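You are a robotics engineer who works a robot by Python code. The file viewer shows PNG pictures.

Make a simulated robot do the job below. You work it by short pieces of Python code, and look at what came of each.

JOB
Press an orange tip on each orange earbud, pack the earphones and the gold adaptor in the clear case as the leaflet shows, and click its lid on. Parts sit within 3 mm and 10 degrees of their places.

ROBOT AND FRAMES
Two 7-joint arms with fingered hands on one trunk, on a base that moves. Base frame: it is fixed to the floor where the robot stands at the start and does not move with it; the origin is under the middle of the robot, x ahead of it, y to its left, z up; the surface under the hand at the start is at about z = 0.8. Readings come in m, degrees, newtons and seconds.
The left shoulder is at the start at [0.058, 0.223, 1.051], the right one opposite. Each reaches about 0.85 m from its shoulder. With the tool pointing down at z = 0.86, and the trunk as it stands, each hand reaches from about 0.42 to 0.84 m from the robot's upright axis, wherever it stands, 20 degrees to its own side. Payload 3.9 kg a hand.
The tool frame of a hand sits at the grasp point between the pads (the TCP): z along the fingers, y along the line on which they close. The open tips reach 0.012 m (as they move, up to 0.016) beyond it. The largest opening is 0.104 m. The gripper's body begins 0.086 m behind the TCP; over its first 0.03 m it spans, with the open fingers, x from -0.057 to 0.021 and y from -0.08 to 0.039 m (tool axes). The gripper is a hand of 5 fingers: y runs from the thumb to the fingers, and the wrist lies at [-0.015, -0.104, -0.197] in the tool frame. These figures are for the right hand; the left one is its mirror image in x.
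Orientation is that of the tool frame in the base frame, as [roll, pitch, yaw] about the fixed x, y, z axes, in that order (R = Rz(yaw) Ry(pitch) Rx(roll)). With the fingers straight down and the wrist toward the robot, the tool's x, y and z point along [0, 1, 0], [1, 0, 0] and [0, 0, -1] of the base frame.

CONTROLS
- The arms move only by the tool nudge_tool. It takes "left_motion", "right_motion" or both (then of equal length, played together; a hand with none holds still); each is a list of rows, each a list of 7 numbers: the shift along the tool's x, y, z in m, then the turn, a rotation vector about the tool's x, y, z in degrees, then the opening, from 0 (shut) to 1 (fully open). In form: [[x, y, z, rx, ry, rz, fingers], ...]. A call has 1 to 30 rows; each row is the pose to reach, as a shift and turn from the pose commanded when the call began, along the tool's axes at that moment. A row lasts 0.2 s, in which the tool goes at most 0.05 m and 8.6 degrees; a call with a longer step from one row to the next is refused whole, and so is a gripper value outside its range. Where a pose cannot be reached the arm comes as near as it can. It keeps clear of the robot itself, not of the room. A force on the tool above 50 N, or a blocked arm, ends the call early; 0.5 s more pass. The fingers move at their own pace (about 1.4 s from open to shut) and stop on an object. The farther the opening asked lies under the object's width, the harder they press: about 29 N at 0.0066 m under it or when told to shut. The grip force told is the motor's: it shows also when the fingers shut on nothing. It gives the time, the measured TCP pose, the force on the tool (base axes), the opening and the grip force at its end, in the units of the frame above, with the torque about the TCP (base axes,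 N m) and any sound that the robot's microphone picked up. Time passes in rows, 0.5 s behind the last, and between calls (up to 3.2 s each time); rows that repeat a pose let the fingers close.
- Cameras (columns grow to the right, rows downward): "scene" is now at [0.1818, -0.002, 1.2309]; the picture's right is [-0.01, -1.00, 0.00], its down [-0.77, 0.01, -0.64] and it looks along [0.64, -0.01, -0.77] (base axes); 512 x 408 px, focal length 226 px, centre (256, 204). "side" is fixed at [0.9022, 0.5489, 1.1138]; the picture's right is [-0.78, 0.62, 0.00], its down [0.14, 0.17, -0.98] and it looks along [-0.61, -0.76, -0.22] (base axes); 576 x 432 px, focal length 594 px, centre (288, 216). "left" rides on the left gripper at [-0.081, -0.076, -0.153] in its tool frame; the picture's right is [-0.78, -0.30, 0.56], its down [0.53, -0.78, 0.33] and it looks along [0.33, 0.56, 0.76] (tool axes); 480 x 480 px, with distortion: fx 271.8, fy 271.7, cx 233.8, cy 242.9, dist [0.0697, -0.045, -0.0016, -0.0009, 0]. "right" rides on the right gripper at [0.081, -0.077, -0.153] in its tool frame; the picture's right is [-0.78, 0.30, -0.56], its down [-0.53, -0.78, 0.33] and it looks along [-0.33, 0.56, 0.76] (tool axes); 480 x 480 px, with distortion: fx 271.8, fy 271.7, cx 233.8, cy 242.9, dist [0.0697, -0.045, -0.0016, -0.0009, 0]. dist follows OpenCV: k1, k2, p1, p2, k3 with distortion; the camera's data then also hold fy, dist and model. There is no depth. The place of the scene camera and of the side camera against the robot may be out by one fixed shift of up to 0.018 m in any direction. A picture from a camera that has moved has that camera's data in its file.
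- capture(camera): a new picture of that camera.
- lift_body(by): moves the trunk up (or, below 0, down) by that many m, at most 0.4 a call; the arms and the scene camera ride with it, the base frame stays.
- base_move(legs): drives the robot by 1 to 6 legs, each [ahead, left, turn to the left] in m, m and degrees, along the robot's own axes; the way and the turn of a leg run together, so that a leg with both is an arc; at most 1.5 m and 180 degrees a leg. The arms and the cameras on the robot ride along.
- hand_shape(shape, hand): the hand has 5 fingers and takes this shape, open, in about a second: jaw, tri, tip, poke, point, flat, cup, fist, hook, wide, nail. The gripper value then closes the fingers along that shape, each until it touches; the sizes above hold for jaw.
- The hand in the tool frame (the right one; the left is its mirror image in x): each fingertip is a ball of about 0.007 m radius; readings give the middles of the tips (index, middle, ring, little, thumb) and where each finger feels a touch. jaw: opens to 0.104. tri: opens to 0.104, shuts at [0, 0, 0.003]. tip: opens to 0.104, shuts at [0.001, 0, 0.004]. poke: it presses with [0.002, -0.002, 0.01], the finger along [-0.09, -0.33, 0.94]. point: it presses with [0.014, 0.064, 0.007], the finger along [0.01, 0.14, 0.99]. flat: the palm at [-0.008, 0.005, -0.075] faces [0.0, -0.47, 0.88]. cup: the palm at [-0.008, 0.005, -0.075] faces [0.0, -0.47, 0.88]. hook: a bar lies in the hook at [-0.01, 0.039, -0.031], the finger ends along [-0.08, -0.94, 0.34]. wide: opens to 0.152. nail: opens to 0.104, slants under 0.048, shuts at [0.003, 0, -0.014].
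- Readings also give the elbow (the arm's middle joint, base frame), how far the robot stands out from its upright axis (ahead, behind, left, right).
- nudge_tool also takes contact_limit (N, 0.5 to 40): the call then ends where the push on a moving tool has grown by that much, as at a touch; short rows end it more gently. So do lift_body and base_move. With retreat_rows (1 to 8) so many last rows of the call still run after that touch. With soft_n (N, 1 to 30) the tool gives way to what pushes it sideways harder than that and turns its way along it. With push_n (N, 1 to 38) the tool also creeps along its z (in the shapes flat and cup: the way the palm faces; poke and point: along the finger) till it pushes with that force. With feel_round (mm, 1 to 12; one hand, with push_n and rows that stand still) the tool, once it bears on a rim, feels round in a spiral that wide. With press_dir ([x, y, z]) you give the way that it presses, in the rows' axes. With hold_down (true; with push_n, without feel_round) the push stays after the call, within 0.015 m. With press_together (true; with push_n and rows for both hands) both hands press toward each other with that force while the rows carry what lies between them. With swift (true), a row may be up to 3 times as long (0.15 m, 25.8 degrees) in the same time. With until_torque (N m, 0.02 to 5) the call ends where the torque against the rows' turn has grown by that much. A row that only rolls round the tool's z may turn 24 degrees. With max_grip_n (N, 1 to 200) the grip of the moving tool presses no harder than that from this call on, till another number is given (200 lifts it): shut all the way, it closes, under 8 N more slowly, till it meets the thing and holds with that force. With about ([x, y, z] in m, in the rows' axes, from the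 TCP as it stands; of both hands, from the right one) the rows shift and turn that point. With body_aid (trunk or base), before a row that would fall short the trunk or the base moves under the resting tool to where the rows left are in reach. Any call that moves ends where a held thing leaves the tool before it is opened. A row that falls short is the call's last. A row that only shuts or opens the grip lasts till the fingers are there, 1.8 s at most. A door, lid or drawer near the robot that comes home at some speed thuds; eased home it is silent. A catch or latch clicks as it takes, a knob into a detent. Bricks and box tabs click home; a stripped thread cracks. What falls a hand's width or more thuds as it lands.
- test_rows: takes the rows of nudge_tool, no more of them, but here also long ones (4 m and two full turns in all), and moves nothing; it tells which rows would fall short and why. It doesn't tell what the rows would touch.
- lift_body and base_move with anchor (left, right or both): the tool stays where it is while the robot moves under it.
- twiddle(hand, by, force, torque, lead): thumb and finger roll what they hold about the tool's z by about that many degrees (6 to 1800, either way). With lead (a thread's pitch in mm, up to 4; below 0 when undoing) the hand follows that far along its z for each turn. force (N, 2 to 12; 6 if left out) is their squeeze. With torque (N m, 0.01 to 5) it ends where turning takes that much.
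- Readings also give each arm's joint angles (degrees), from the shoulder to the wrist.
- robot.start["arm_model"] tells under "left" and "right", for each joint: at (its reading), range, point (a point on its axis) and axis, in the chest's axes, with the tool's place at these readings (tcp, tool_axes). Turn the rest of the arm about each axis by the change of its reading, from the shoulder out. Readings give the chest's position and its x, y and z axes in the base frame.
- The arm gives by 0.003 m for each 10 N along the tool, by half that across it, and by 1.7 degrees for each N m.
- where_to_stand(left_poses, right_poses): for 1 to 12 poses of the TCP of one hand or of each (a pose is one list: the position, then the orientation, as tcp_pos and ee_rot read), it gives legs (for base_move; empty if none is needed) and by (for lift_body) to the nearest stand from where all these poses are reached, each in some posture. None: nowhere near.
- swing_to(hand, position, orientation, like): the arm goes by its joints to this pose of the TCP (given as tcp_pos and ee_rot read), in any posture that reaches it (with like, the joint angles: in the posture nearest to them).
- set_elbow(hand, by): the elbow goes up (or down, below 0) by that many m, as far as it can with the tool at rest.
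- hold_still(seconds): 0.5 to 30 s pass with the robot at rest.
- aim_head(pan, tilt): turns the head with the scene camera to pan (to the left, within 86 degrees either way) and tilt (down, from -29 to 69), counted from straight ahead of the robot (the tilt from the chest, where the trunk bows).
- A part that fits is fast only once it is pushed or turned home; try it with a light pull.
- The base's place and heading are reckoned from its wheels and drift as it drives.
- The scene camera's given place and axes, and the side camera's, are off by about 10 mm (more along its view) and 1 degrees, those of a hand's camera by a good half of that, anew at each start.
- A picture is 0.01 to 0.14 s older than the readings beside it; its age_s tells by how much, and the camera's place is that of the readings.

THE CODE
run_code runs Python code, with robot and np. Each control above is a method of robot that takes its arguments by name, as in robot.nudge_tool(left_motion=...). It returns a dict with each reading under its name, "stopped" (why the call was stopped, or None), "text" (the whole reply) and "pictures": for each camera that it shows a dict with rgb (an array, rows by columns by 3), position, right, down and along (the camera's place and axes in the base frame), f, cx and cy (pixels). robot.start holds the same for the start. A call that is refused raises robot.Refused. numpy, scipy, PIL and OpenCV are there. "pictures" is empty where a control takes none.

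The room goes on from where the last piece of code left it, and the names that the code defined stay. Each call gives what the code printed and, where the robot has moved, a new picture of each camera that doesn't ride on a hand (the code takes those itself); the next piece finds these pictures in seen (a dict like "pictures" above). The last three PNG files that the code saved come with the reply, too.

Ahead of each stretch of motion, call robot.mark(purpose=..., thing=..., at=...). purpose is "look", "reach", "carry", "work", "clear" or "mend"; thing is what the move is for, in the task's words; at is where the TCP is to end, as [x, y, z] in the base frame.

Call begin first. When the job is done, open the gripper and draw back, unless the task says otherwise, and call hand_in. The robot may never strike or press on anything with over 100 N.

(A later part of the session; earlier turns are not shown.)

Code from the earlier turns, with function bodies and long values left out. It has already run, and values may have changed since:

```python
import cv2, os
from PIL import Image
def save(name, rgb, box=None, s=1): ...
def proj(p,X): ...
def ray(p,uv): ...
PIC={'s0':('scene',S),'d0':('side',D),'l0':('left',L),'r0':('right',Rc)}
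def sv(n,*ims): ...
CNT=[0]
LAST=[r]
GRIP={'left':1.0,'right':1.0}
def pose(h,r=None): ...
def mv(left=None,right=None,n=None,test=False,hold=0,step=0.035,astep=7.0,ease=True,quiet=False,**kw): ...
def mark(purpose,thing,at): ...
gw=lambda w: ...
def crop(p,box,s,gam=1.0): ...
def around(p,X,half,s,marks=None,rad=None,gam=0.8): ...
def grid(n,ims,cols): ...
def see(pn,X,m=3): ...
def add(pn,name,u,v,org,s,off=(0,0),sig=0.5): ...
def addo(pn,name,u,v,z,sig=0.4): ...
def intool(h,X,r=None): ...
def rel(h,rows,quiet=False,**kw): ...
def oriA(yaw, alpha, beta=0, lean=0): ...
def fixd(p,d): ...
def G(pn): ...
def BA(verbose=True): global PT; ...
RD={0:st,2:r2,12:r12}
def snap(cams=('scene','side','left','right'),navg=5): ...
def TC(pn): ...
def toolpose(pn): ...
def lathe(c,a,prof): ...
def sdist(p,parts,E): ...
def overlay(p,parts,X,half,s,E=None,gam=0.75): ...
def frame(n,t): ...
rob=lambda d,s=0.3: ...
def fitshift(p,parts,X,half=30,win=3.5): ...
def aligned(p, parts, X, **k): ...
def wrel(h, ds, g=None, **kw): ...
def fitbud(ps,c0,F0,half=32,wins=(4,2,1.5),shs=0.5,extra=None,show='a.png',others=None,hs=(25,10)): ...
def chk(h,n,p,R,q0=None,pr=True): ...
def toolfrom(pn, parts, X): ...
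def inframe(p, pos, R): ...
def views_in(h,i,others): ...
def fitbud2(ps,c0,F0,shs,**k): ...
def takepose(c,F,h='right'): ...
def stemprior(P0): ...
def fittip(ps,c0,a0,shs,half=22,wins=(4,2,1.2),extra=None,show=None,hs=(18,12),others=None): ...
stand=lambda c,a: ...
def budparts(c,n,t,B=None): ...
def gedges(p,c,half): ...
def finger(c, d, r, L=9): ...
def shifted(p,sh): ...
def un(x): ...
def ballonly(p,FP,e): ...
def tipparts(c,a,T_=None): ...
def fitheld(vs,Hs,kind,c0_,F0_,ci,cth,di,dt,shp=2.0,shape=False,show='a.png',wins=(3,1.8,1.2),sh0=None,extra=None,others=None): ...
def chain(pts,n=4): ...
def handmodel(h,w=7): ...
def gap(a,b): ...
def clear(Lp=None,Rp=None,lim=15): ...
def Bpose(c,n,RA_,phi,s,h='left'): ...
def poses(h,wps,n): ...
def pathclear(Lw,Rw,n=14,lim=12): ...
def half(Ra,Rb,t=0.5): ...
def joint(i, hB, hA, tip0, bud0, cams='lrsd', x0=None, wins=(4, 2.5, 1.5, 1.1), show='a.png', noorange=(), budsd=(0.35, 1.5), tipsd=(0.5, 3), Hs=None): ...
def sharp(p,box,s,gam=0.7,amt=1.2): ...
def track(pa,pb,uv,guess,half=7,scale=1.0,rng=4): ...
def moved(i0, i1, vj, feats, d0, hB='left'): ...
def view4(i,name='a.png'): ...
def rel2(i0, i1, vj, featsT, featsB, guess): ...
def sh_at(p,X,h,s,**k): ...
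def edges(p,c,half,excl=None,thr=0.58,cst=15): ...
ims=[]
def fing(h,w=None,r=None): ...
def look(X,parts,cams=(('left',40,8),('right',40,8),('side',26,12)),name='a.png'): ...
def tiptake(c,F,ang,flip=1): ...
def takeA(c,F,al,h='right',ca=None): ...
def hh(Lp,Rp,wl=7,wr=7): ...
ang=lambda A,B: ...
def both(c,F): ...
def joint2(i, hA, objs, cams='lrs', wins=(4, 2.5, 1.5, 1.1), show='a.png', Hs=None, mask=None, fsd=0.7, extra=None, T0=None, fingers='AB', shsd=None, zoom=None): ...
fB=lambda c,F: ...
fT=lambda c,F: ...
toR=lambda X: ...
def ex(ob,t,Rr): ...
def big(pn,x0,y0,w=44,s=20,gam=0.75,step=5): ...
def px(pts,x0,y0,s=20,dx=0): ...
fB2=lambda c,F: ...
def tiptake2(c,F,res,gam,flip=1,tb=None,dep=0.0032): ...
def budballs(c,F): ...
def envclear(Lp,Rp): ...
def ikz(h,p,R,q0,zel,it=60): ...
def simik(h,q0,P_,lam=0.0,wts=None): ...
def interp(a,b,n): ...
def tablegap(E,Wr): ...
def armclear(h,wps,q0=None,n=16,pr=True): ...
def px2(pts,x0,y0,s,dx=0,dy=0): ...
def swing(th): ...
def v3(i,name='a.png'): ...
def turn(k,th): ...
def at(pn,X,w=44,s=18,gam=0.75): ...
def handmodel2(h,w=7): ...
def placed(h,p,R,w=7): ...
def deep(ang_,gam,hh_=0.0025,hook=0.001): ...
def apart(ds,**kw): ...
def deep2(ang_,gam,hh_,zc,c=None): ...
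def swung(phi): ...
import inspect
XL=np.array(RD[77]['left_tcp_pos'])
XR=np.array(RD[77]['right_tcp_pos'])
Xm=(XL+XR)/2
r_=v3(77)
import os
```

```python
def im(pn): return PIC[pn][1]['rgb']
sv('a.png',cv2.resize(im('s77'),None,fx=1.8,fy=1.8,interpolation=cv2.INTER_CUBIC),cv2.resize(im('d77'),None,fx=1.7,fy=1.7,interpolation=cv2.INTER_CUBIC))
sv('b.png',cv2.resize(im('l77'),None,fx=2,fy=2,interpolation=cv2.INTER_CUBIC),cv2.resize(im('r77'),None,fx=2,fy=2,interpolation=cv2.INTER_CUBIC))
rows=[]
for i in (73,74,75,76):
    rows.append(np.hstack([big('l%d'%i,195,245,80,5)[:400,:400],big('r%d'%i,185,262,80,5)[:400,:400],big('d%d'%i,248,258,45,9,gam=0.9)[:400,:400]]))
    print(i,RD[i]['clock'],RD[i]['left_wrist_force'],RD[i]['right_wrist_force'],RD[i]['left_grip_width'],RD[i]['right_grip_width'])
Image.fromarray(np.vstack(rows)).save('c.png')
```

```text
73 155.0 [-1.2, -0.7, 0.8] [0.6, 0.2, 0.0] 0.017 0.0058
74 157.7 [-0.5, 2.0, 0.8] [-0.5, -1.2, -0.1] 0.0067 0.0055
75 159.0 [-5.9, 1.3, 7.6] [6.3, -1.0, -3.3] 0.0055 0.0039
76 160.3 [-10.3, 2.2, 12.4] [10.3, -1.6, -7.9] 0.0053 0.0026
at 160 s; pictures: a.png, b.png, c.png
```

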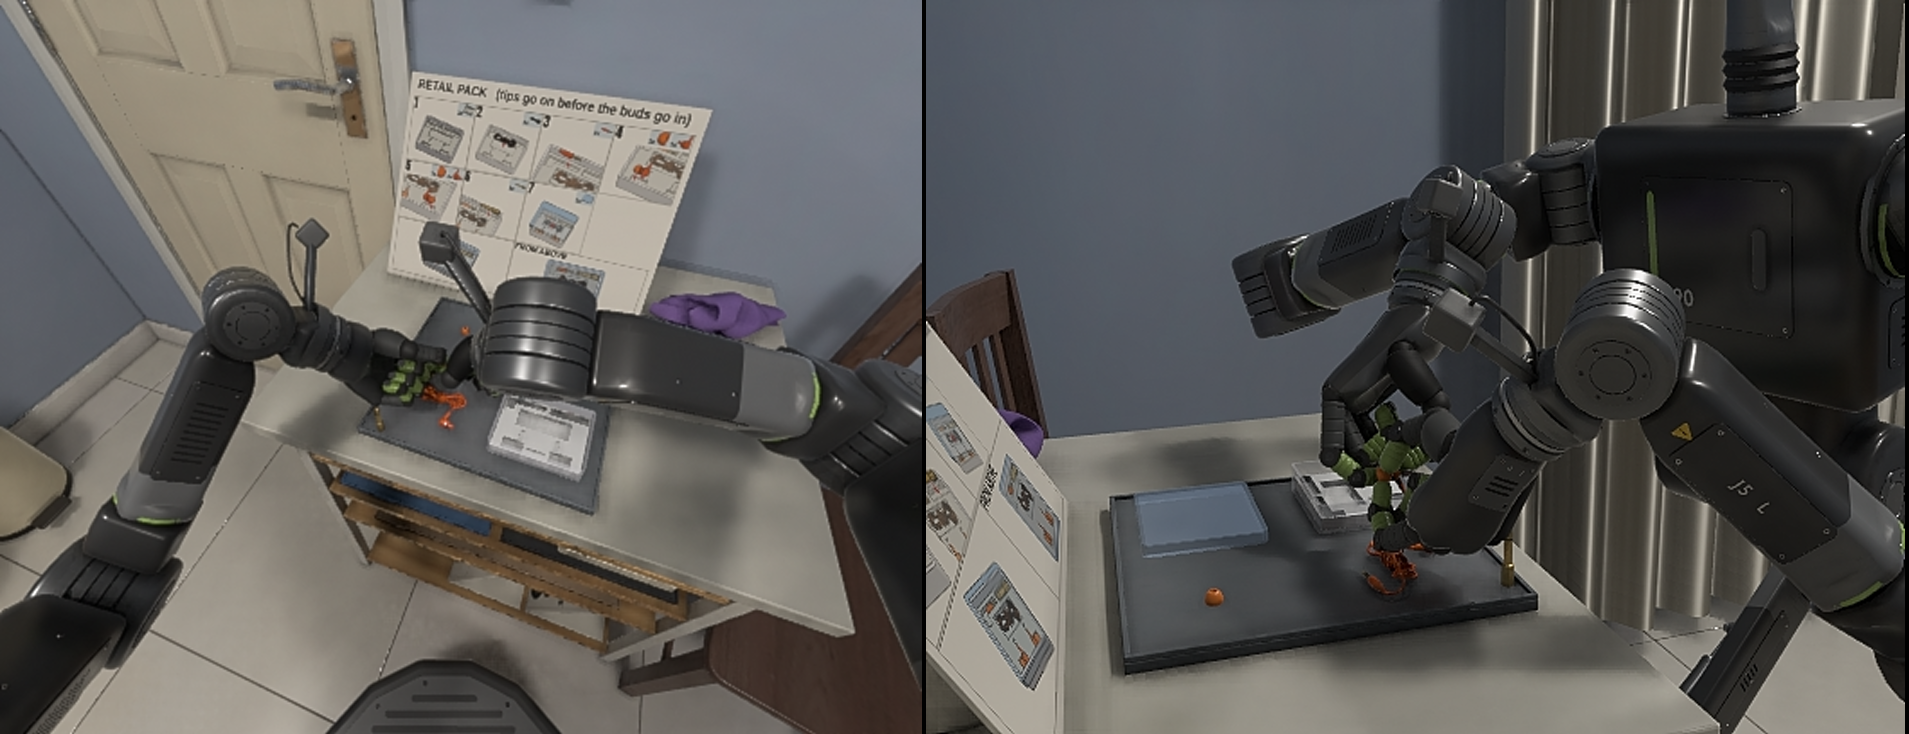

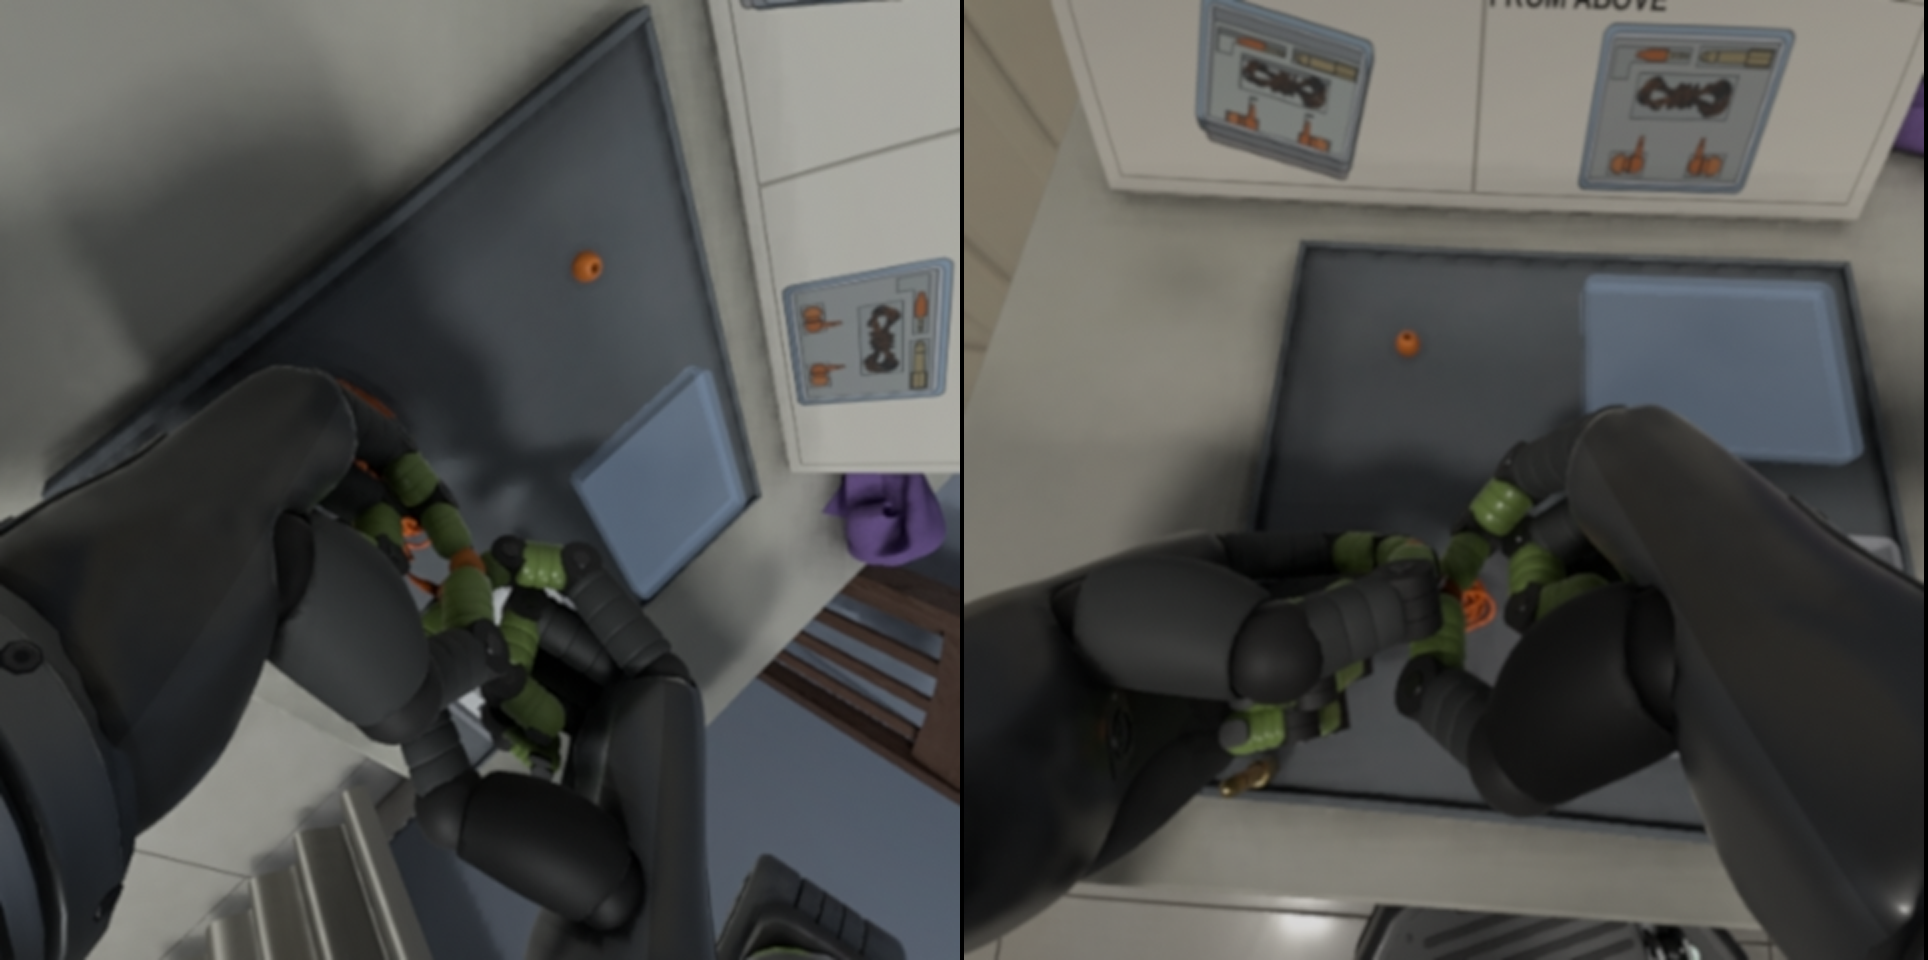

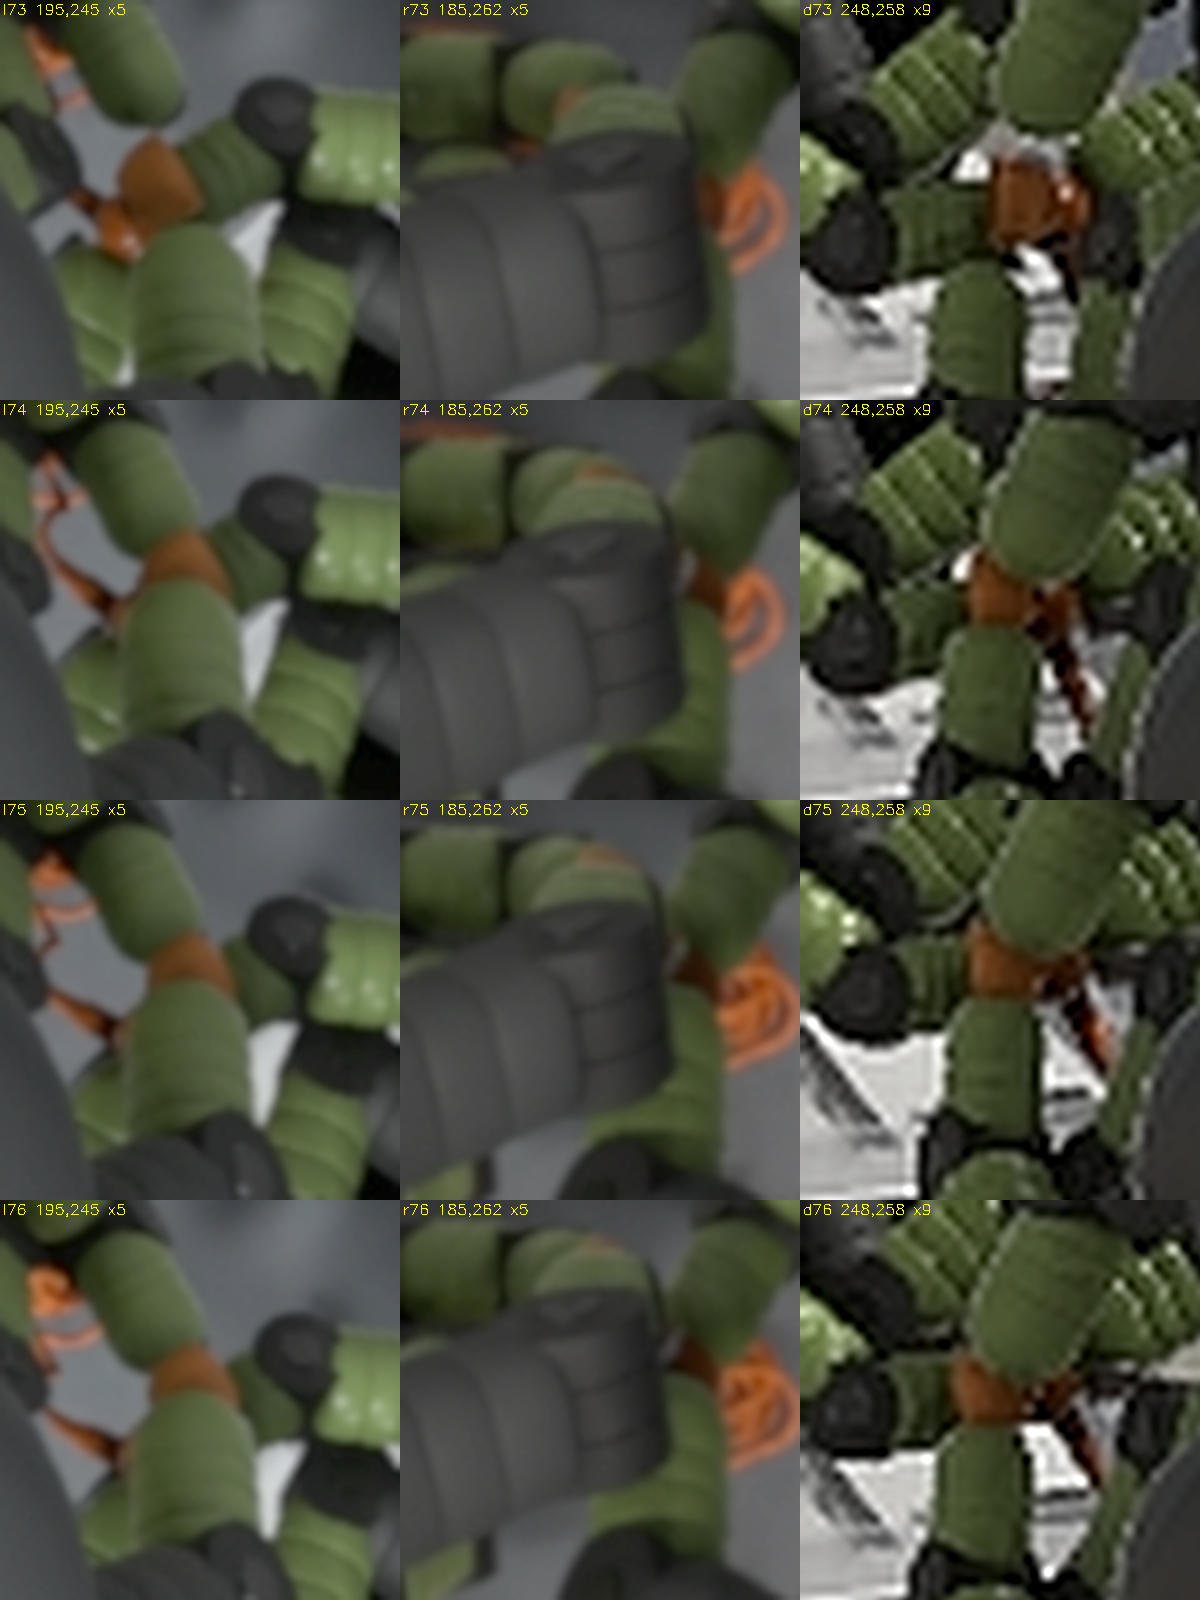

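```python
from scipy.spatial.transform import Rotation as Rot
def tp(i,h):
    r=RD[i]; return np.array(r[h+'_tcp_pos']),Rot.from_euler('xyz',r[h+'_ee_rot'],degrees=True).as_matrix()
np.set_printoptions(precision=2,suppress=True,linewidth=170)
for i in (73,74,75,76):
    r=RD[i]; pL,RL_=tp(i,'left'); pR,RR_=tp(i,'right')
    tR=r['right_touch']; tL=r['left_touch']
    print(i,'Rtouch',tR[0],tR[4],'Rtips',r['right_fingertips'][0],r['right_fingertips'][4])
    print('   Ltouch',tL[0],tL[4],'Ltips',r['left_fingertips'][0],r['left_fingertips'][4])
    cb=(np.array(tR[0])+np.array(tR[4]))/2
    cbL=RL_.T@(pR+RR_@cb-pL)
    print('   bud centre in L',cbL*1000,' dist to L balls',[round(1000*np.linalg.norm(cbL-np.array(r['left_fingertips'][k])),1) for k in (0,4)])
    print('   F on L in L',RL_.T@np.array(r['left_wrist_force']),'F on R in L',RL_.T@np.array(r['right_wrist_force']),'F on R in R',RR_.T@np.array(r['right_wrist_force']))
    print('   R axes in L\n',(RL_.T@RR_).T)
import re
for i in sorted(RD):
    t=RD[i].get('text','')
    m=[l for l in t.split('\n') if 'sound' in l or 'heard' in l]
    if m: print(i,RD[i]['clock'],m)
```

```text
Traceback (most recent call last):
  File "code154", line 7, in <module>
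    tR=r['right_touch']; tL=r['left_touch']
                            ~^^^^^^^^^^^^^^
KeyError: 'left_touch'
at 160 s; pictures: none, as the robot has not moved
```

```python
for i in (73,74,75,76):
    r=RD[i]; pL,RL_=tp(i,'left'); pR,RR_=tp(i,'right')
    tR=r['right_touch']; tL=r.get('left_touch',[None]*5)
    print(i,'Rtouch',tR[0],tR[4],'Rtips',r['right_fingertips'][0],r['right_fingertips'][4])
    print('   Ltouch',tL[0],tL[4],'Ltips',r['left_fingertips'][0],r['left_fingertips'][4])
    cb=(np.array(tR[0])+np.array(tR[4]))/2
    cbL=RL_.T@(pR+RR_@cb-pL)
    print('   bud centre in L',cbL*1000,' dist to L balls',[round(1000*np.linalg.norm(cbL-np.array(r['left_fingertips'][k])),1) for k in (0,4)])
    print('   F on L in L',RL_.T@np.array(r['left_wrist_force']),'F on R in L',RL_.T@np.array(r['right_wrist_force']),'F on R in R',RR_.T@np.array(r['right_wrist_force']))
    print('   R axes in L\n',(RL_.T@RR_).T)
for i in sorted(RD):
    t=RD[i].get('text','')
    m=[l for l in t.split('\n') if 'sound' in l or 'heard' in l]
    if m: print(i,RD[i]['clock'],m)
```

```text
73 Rtouch [0.0025, 0.0052, -0.0138] [0.0029, -0.0063, -0.0134] Rtips [0.0042, 0.0082, -0.0144] [0.003, -0.0124, -0.0154]
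   Ltouch None None Ltips [-0.0033, 0.0158, -0.0141] [-0.0024, -0.016, -0.0149]
   bud centre in L [ 9.2  -2.44 -3.69]  dist to L balls [np.float64(24.4), np.float64(21.1)]
   F on L in L [ 0.65 -1.33  0.63] F on R in L [-0.51  0.28 -0.24] F on R in R [0.47 0.38 0.18]
   R axes in L
 [[-0.64 -0.13 -0.76]
 [-0.7   0.51  0.5 ]
 [ 0.32  0.85 -0.42]]
74 Rtouch [0.0039, 0.0046, -0.0138] [0.0037, -0.0062, -0.0161] Rtips [0.0038, 0.009, -0.0141] [0.0051, -0.0094, -0.0154]
   Ltouch [-0.004, 0.0052, -0.0098] [-0.0038, -0.0061, -0.0115] Ltips [-0.004, 0.0101, -0.0138] [-0.0031, -0.0098, -0.0166]
   bud centre in L [ 7.99 -3.27 -4.22]  dist to L balls [np.float64(20.4), np.float64(17.9)]
   F on L in L [ 0.44 -0.65 -2.07] F on R in L [ 0.3  -0.29  1.23] F on R in R [-1.09  0.26 -0.67]
   R axes in L
 [[-0.64 -0.13 -0.76]
 [-0.7   0.51  0.5 ]
 [ 0.32  0.85 -0.42]]
75 Rtouch [0.0042, 0.0071, -0.0133] [0.0047, -0.0041, -0.0138] Rtips [0.0027, 0.0105, -0.0126] [0.007, -0.0085, -0.0158]
   Ltouch [-0.0038, 0.0049, -0.0104] [-0.0029, -0.0052, -0.012] Ltips [-0.0042, 0.0088, -0.0133] [-0.0037, -0.0107, -0.0158]
   bud centre in L [ 5.62 -3.46 -4.11]  dist to L balls [np.float64(18.2), np.float64(16.6)]
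   F on L in L [ 2.39 -9.14 -2.23] F on R in L [-4.47  5.52  1.08] F on R in R [1.37 6.49 2.75]
   R axes in L
 [[-0.65 -0.13 -0.75]
 [-0.69  0.52  0.5 ]
 [ 0.33  0.85 -0.42]]
76 Rtouch [0.0043, 0.0081, -0.0117] [0.0043, -0.0039, -0.013] Rtips [0.0029, 0.0124, -0.0124] [0.0065, -0.0075, -0.0148]
   Ltouch [-0.0045, 0.0034, -0.0095] [-0.0028, -0.008, -0.0112] Ltips [-0.0036, 0.0077, -0.0142] [-0.0035, -0.0132, -0.016]
   bud centre in L [ 8.04 -7.22 -4.82]  dist to L balls [np.float64(21.1), np.float64(17.1)]
   F on L in L [  4.49 -15.22  -3.6 ] F on R in L [-6.25 11.28  2.18] F on R in R [ 1.02 11.29  6.52]
   R axes in L
 [[-0.65 -0.12 -0.75]
 [-0.69  0.52  0.51]
 [ 0.33  0.84 -0.42]]
33 80.6 ['heard: snap']
36 84.2 ['heard: pop']
37 84.2 ['heard: pop']
38 84.2 ['heard: pop']
at 160 s; pictures: none, as the robot has not moved
```

```python
def st(i=None):
    r=RD[i] if i else LAST[0] if isinstance(LAST,list) else LAST
    return r
print(type(LAST), GRIP)
def info(i):
    r=RD[i]; pL,RL_=tp(i,'left'); pR,RR_=tp(i,'right')
    tR=r.get('right_touch',[None]*5); tL=r.get('left_touch',[None]*5)
    print(i,'w',r['left_grip_width'],r['right_grip_width'],'gf',r['left_grasp_force'],r['right_grasp_force'])
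    print('   Rtouch',tR[0],tR[4],'Rtips',r['right_fingertips'][0],r['right_fingertips'][4])
    print('   Ltouch',tL[0],tL[4],'Ltips',r['left_fingertips'][0],r['left_fingertips'][4])
    try:
        cb=(np.array(tR[0])+np.array(tR[4]))/2; ct=(np.array(tL[0])+np.array(tL[4]))/2
        d=RL_.T@(pR+RR_@cb-pL)-ct
        print('   pinch->bud in L',d*1000,round(1000*np.linalg.norm(d),1))
    except Exception as e: pass
    print('   F on L in L',RL_.T@np.array(r['left_wrist_force']),'F on R in R',RR_.T@np.array(r['right_wrist_force']),'TL',r['left_wrist_torque'],'TR',r['right_wrist_torque'])
pL,RL_=pose('left')
mark('mend','orange tip',pL+RL_@np.array([0,0.006,0]))
g=GRIP['left']
r=rel('left',[[0,0.002,0,0,0,0,g],[0,0.004,0,0,0,0,g],[0,0.006,0,0,0,0,g],[0,0.006,0,0,0,0,g],[0,0.006,0,0,0,0,g]],max_grip_n=24)
snap(); info(CNT[0]); v3(CNT[0])
```

```text
<class 'list'> {'left': 0, 'right': 0}
Traceback (most recent call last):
  File "code156", line 20, in <module>
    r=rel('left',[[0,0.002,0,0,0,0,g],[0,0.004,0,0,0,0,g],[0,0.006,0,0,0,0,g],[0,0.006,0,0,0,0,g],[0,0.006,0,0,0,0,g]],max_grip_n=24)
  File "code15", line 4, in rel
    if not quiet: rep(r,[h])
                  ~~~^^^^^^^
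  File "code9", line 23, in rep
    print('stopped:',r['stopped'],'| clock',r['clock'],'|',{k:v for k,v in r.items() if k not in st and k!='pictures'})
                                                                                        ^^^^^^^^^^^
TypeError: argument of type 'function' is not iterable
at 161 s; pictures: scene, side
```

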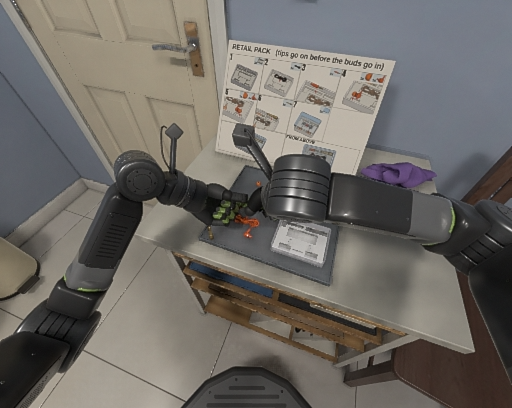

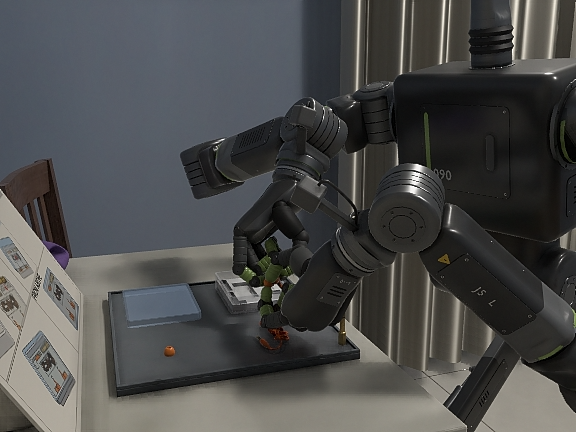

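```python
st=robot.start
print([k for k in st.keys()])
print(LAST[0]['stopped'], [l for l in LAST[0]['text'].split('\n') if 'heard' in l])
snap(); info(CNT[0]); v3(CNT[0])
```

```text
['stopped', 'text', 'clock', 'left_tcp_pos', 'left_ee_rot', 'left_wrist_force', 'left_wrist_torque', 'left_grip_width', 'left_grasp_force', 'left_shape', 'left_fingertips', 'left_joint angles', 'left_elbow', 'right_tcp_pos', 'right_ee_rot', 'right_wrist_force', 'right_wrist_torque', 'right_grip_width', 'right_grasp_force', 'right_shape', 'right_fingertips', 'right_joint angles', 'right_elbow', 'trunk travel left (down, up)', 'robot x, y, heading', 'stands out', 'chest position', 'chest axes', 'head pan, tilt', 'pictures', 'arm_model']
None []
snap 78
78 w 0.0038 0.002 gf 23.9 23.8
   Rtouch [0.0047, 0.009, -0.0112] [0.0058, -0.0025, -0.0099] Rtips [0.0029, 0.0124, -0.0124] [0.0065, -0.0075, -0.0148]
   Ltouch [-0.0028, 0.0018, -0.0118] [-0.0032, -0.01, -0.0118] Ltips [-0.0043, 0.0071, -0.0142] [-0.0039, -0.0124, -0.0144]
   pinch->bud in L [11.36 -8.07  5.71] 15.1
   F on L in L [  2.07 -15.32  -2.06] F on R in R [1.22 9.45 8.02] TL [0.01, 0.04, 0.08] TR [0.06, 0.19, 0.03]
at 161 s; pictures: a.png
```

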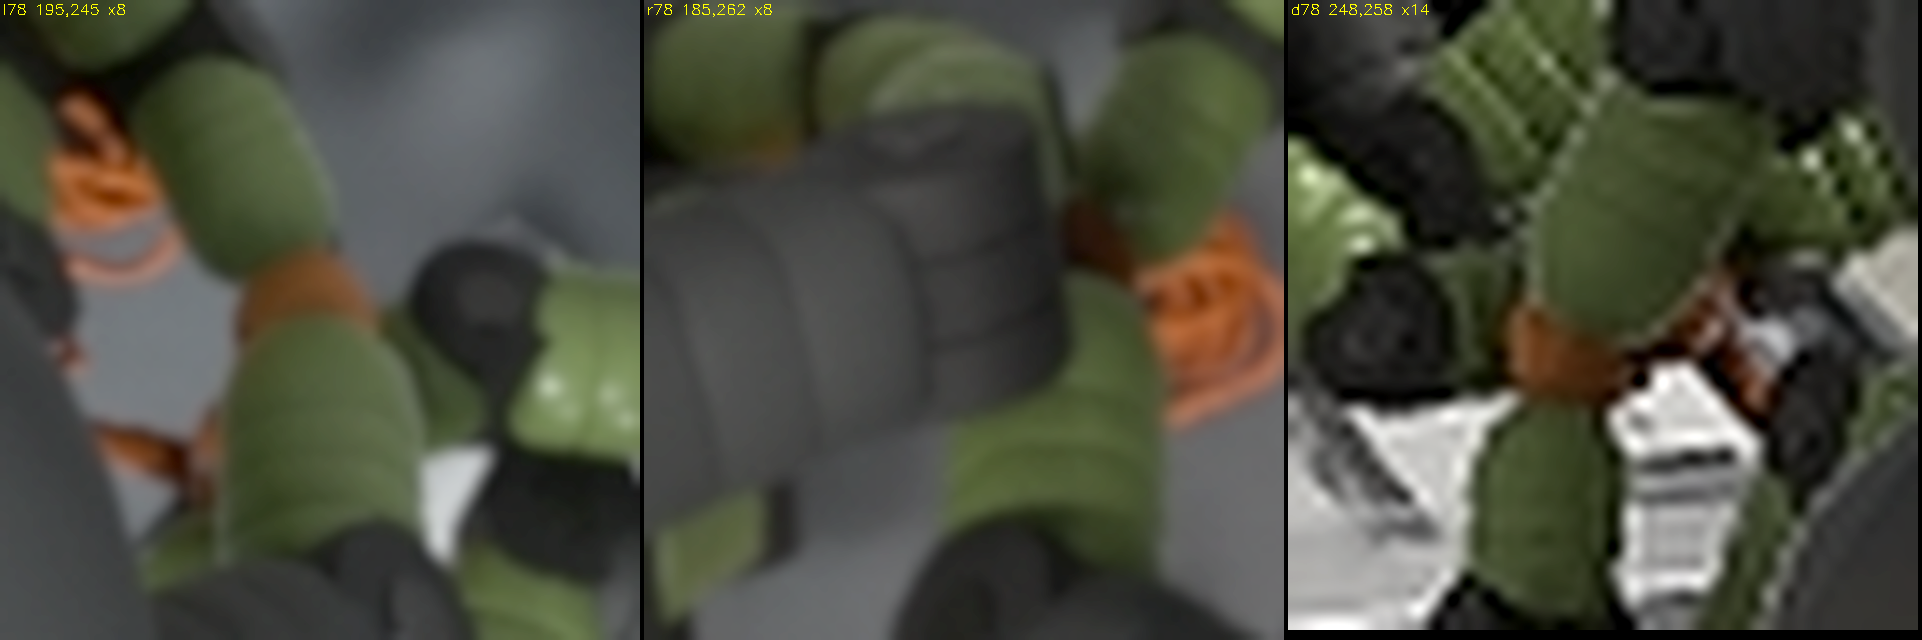

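```python
ims=[]
for i in (74,76,78):
    ims.append(big('d%d'%i,258,268,28,22,gam=0.6))
sv('a.png',*ims)
ims=[]
for i in (74,76,78):
    ims.append(big('l%d'%i,198,268,48,13,gam=0.6))
sv('b.png',*ims)
ims=[]
for i in (74,76,78):
    ims.append(big('r%d'%i,222,275,36,17,gam=0.6))
sv('c.png',*ims)
```

```text
at 161 s; pictures: a.png, b.png, c.png
```

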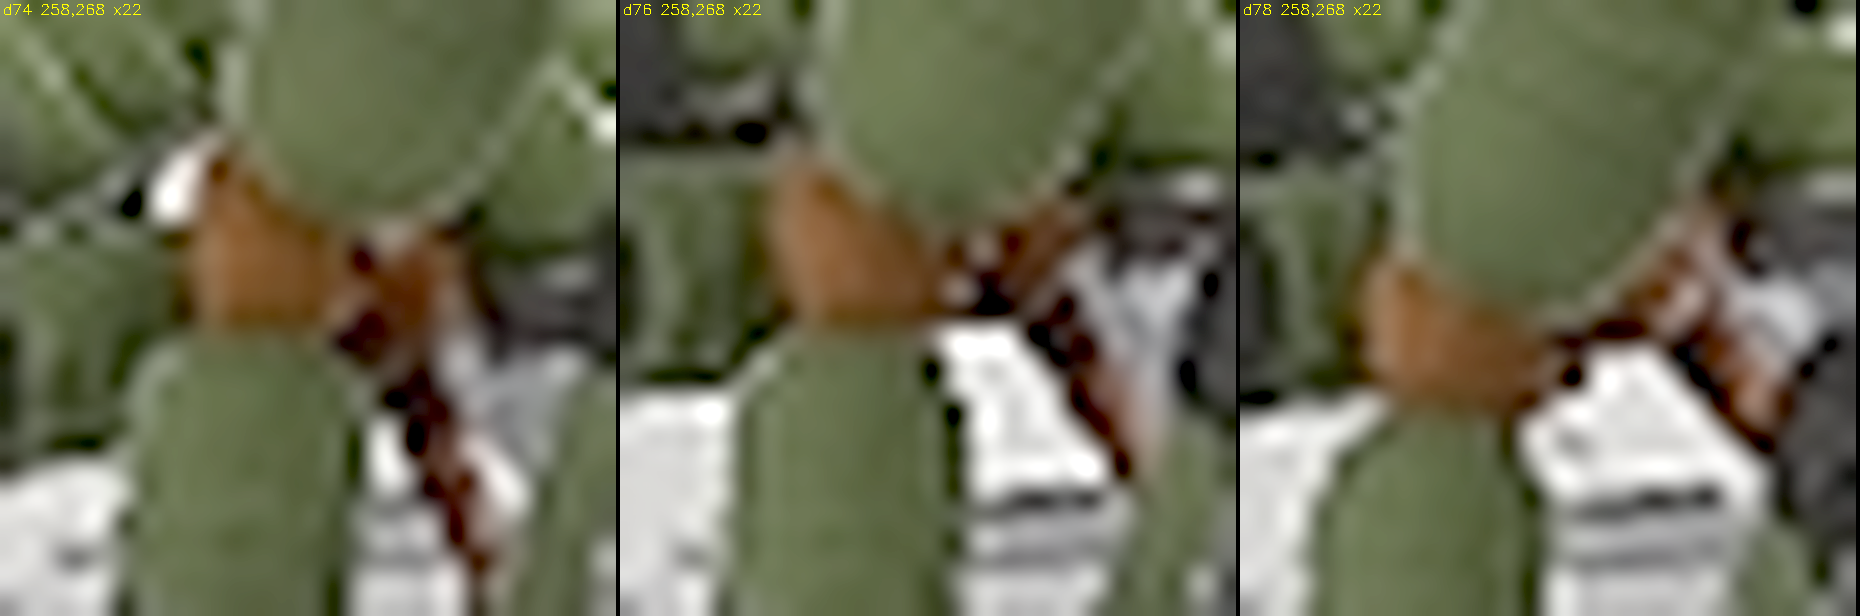

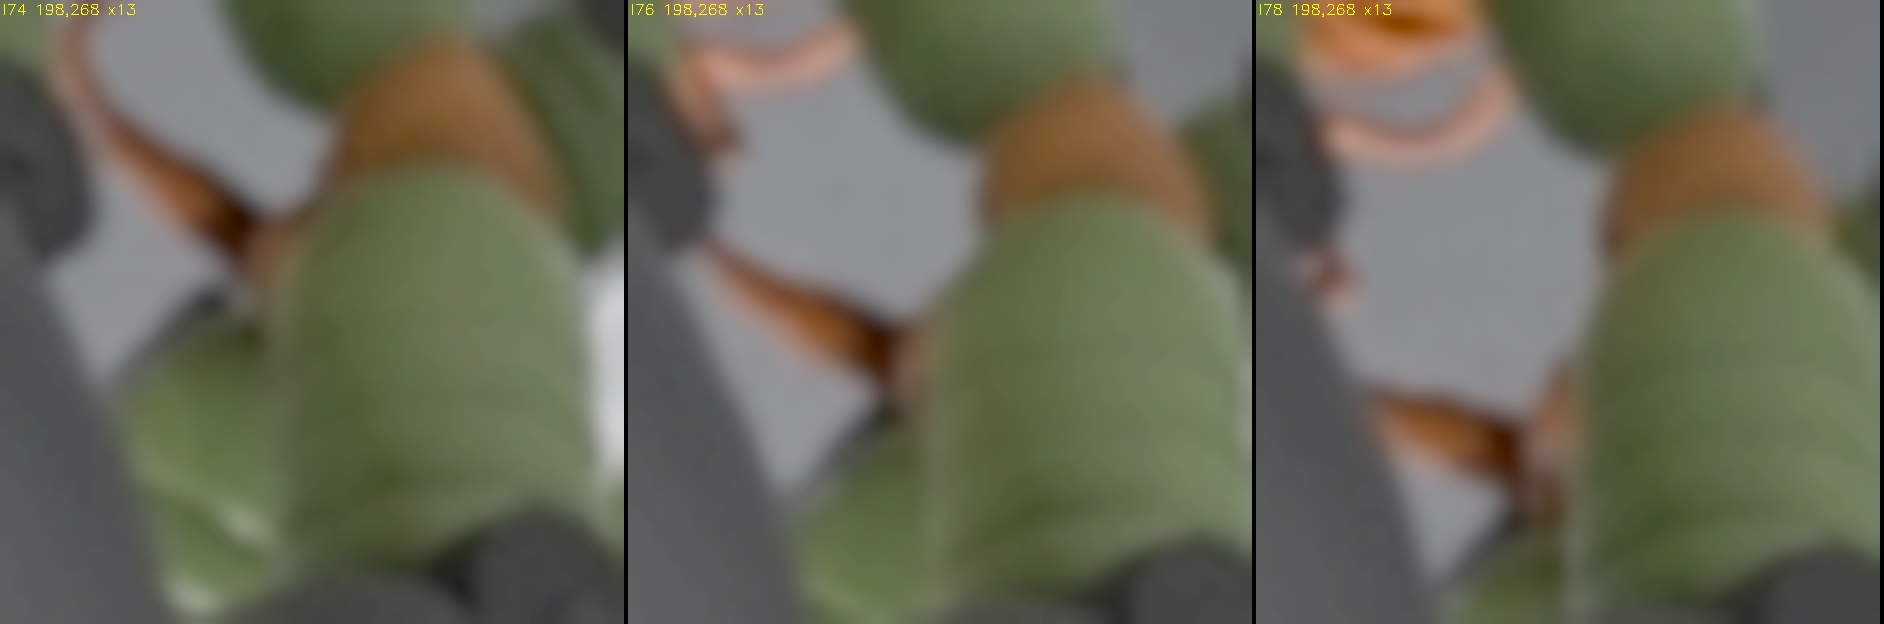

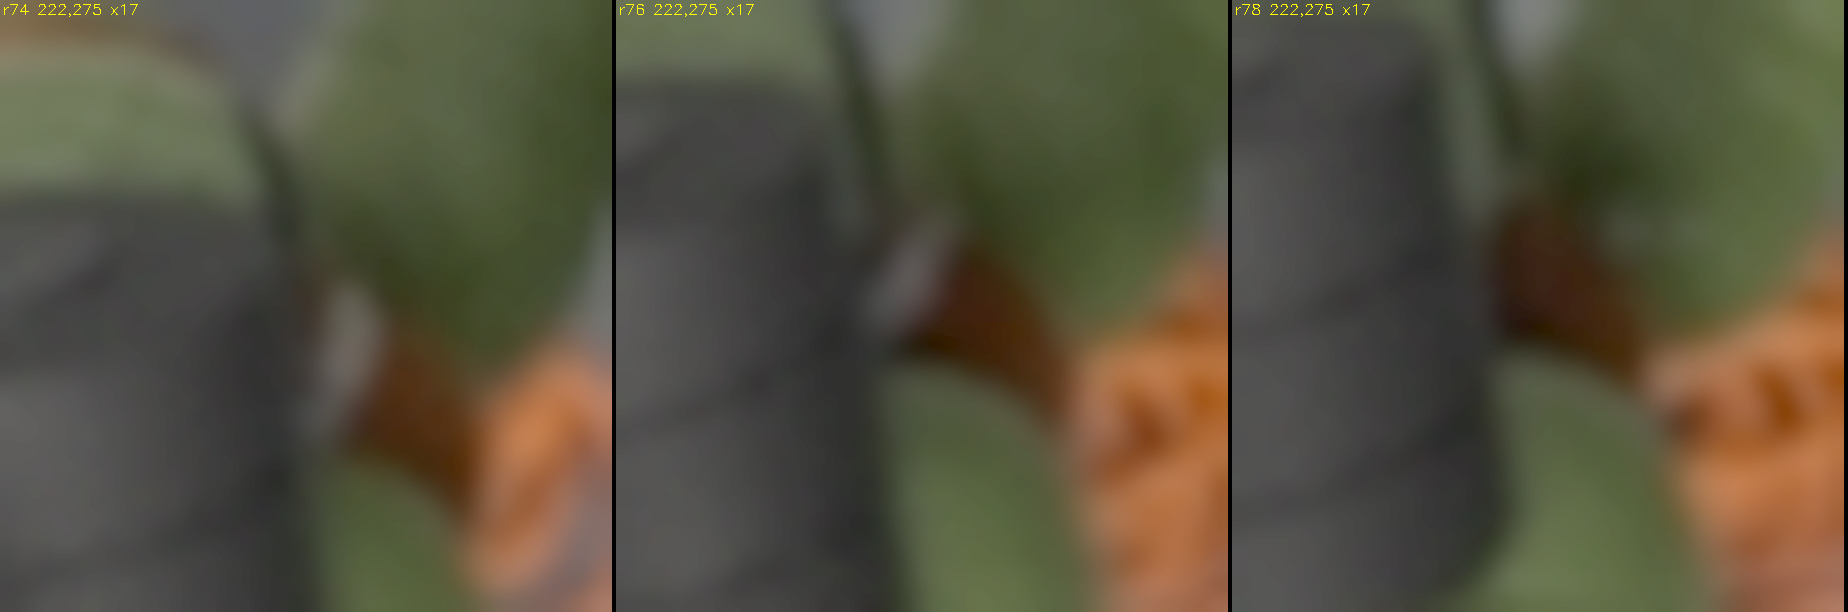

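```python
pL,RL_=pose('left')
d=np.array([-0.009,-0.0126,-0.0046])
mark('mend','orange tip',pL+RL_@d)
rows=[list(d*k/4)+[0,0,0,0] for k in (1,2,3,4,4,4)]
r=rel('left',rows,max_grip_n=24)
snap(); info(CNT[0])
i=CNT[0]
sv('a.png',big('d%d'%i,258,268,28,22,gam=0.6),big('l%d'%i,198,268,48,13,gam=0.6),big('r%d'%i,222,275,36,17,gam=0.6))
```

```text
stopped: None | clock 162.7 | {'left_mean force': [-7.44, -2.47, 2.04], 'left_touch': [[-0.0021, 0.0022, -0.011], None, None, None, [-0.001, -0.0092, -0.0092]], 'right_mean force': [7.06, 2.12, -0.03], 'right_touch': [[0.0049, 0.007, -0.013], None, None, None, [0.0069, -0.0029, -0.012]], "left joints allow a turn about the tool's z of": [80.0, -70.0], 'stops so far': 1}
left uvz [-54.63 -45.55 875.5 ] rot [-102.0, 23.9, 170.1] F [-6.4, -2.9, 1.5] T [-0.01, -0.01, 0.06] w 0.0025 gf 24.1 idx [-0.0036, 0.0063, -0.0139] th [-0.0015, -0.0131, -0.0142] q [46.0, 16.8, -24.7, 109.9, 63.0, -91.7, 121.2]
snap 79
79 w 0.0025 0.0035 gf 24.1 23.7
   Rtouch [0.0049, 0.007, -0.013] [0.0069, -0.0029, -0.012] Rtips [0.0035, 0.0113, -0.0124] [0.0063, -0.0079, -0.0162]
   Ltouch [-0.0021, 0.0022, -0.011] [-0.001, -0.0092, -0.0092] Ltips [-0.0036, 0.0063, -0.0139] [-0.0015, -0.0131, -0.0142]
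   pinch->bud in L [12.89 -8.56  5.21] 16.3
   F on L in L [ 4.7  -4.47  3.1 ] F on R in R [5.97 3.37 2.86] TL [-0.01, -0.01, 0.06] TR [0.01, 0.13, 0.09]
at 163 s; pictures: scene, side, a.png
```

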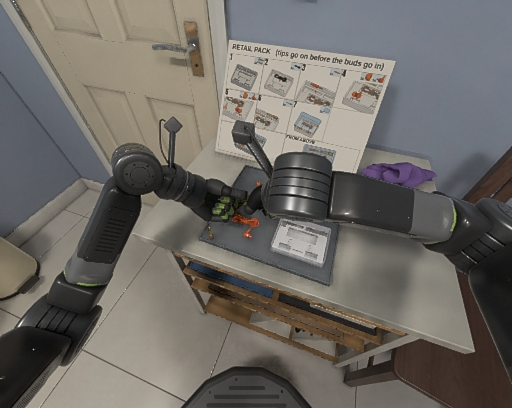

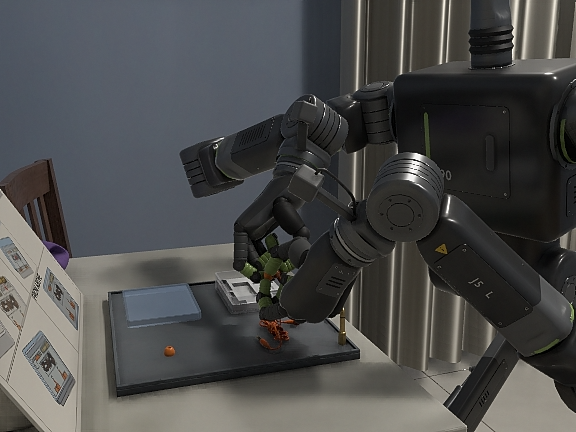

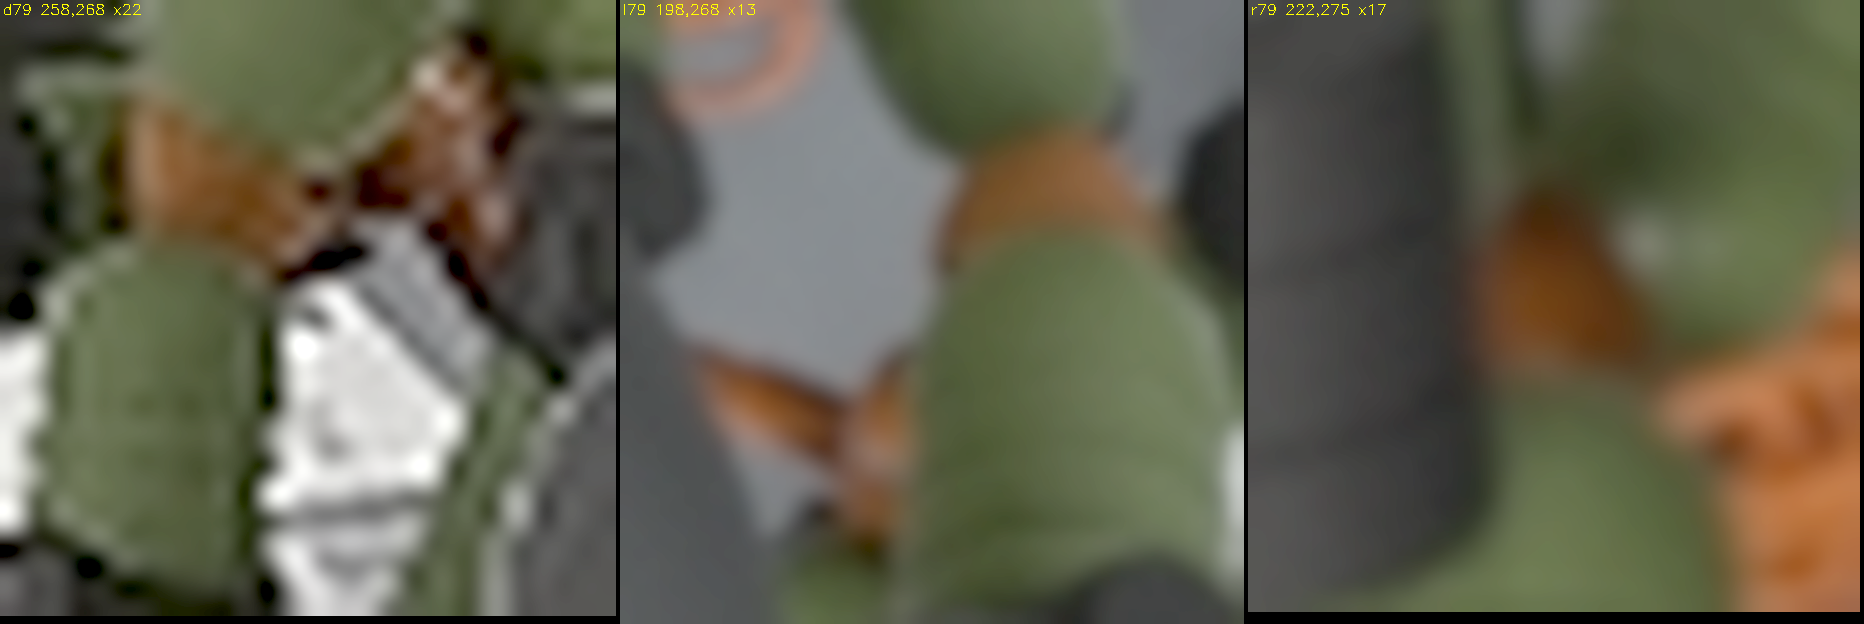

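```python
def view3(i):
    sv('a.png',big('d%d'%i,254,264,36,17,gam=0.6),big('l%d'%i,198,268,48,13,gam=0.6),big('r%d'%i,216,270,44,14,gam=0.6))
pL,RL_=pose('left')
nL=np.array([-0.79,0.525,-0.32]); e1=np.array([0.487,0.851,0.197])
d=-0.018*e1-0.002*nL
mark('mend','orange tip',pL+RL_@d)
rows=[list(d*k/5)+[0,0,0,0] for k in (1,2,3,4,5,5,5)]
r=rel('left',rows,max_grip_n=24)
snap(); info(CNT[0]); view3(CNT[0])
```

```text
stopped: stopped in row 6 (right hand): the held thing left the tool; the commanded pose is now the measured one | clock 164.2 | {'left_touch': [[-0.0033, 0.003, -0.013], None, None, None, [-0.0003, -0.0046, -0.0138]], "left joints allow a turn about the tool's z of": [80.0, -70.0], 'stops so far': 1, 'stopped in row 6 (right hand)': 'the held thing left the tool; the commanded pose is now the measured one'}
left uvz [-56.63 -42.78 890.2 ] rot [-102.1, 23.9, 170.3] F [0.2, -0.2, 0.3] T [-0.02, 0.0, 0.01] w 0.0014 gf 23.4 idx [-0.0039, 0.0066, -0.0141] th [0.0004, -0.0078, -0.0165] q [47.9, 16.6, -24.2, 109.8, 63.7, -93.2, 122.4]
snap 80
80 w 0.0014 0.0 gf 23.4 24.0
   Rtouch None None Rtips [0.0045, 0.0046, -0.0151] [0.0052, -0.0046, -0.0164]
   Ltouch [-0.0033, 0.003, -0.013] [-0.0003, -0.0046, -0.0138] Ltips [-0.0039, 0.0066, -0.0141] [0.0004, -0.0078, -0.0165]
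   F on L in L [-0.33 -0.21  0.12] F on R in R [-0.13 -0.72  0.53] TL [-0.02, 0.0, 0.01] TR [-0.02, 0.0, 0.0]
at 165 s; pictures: scene, side, a.png
```

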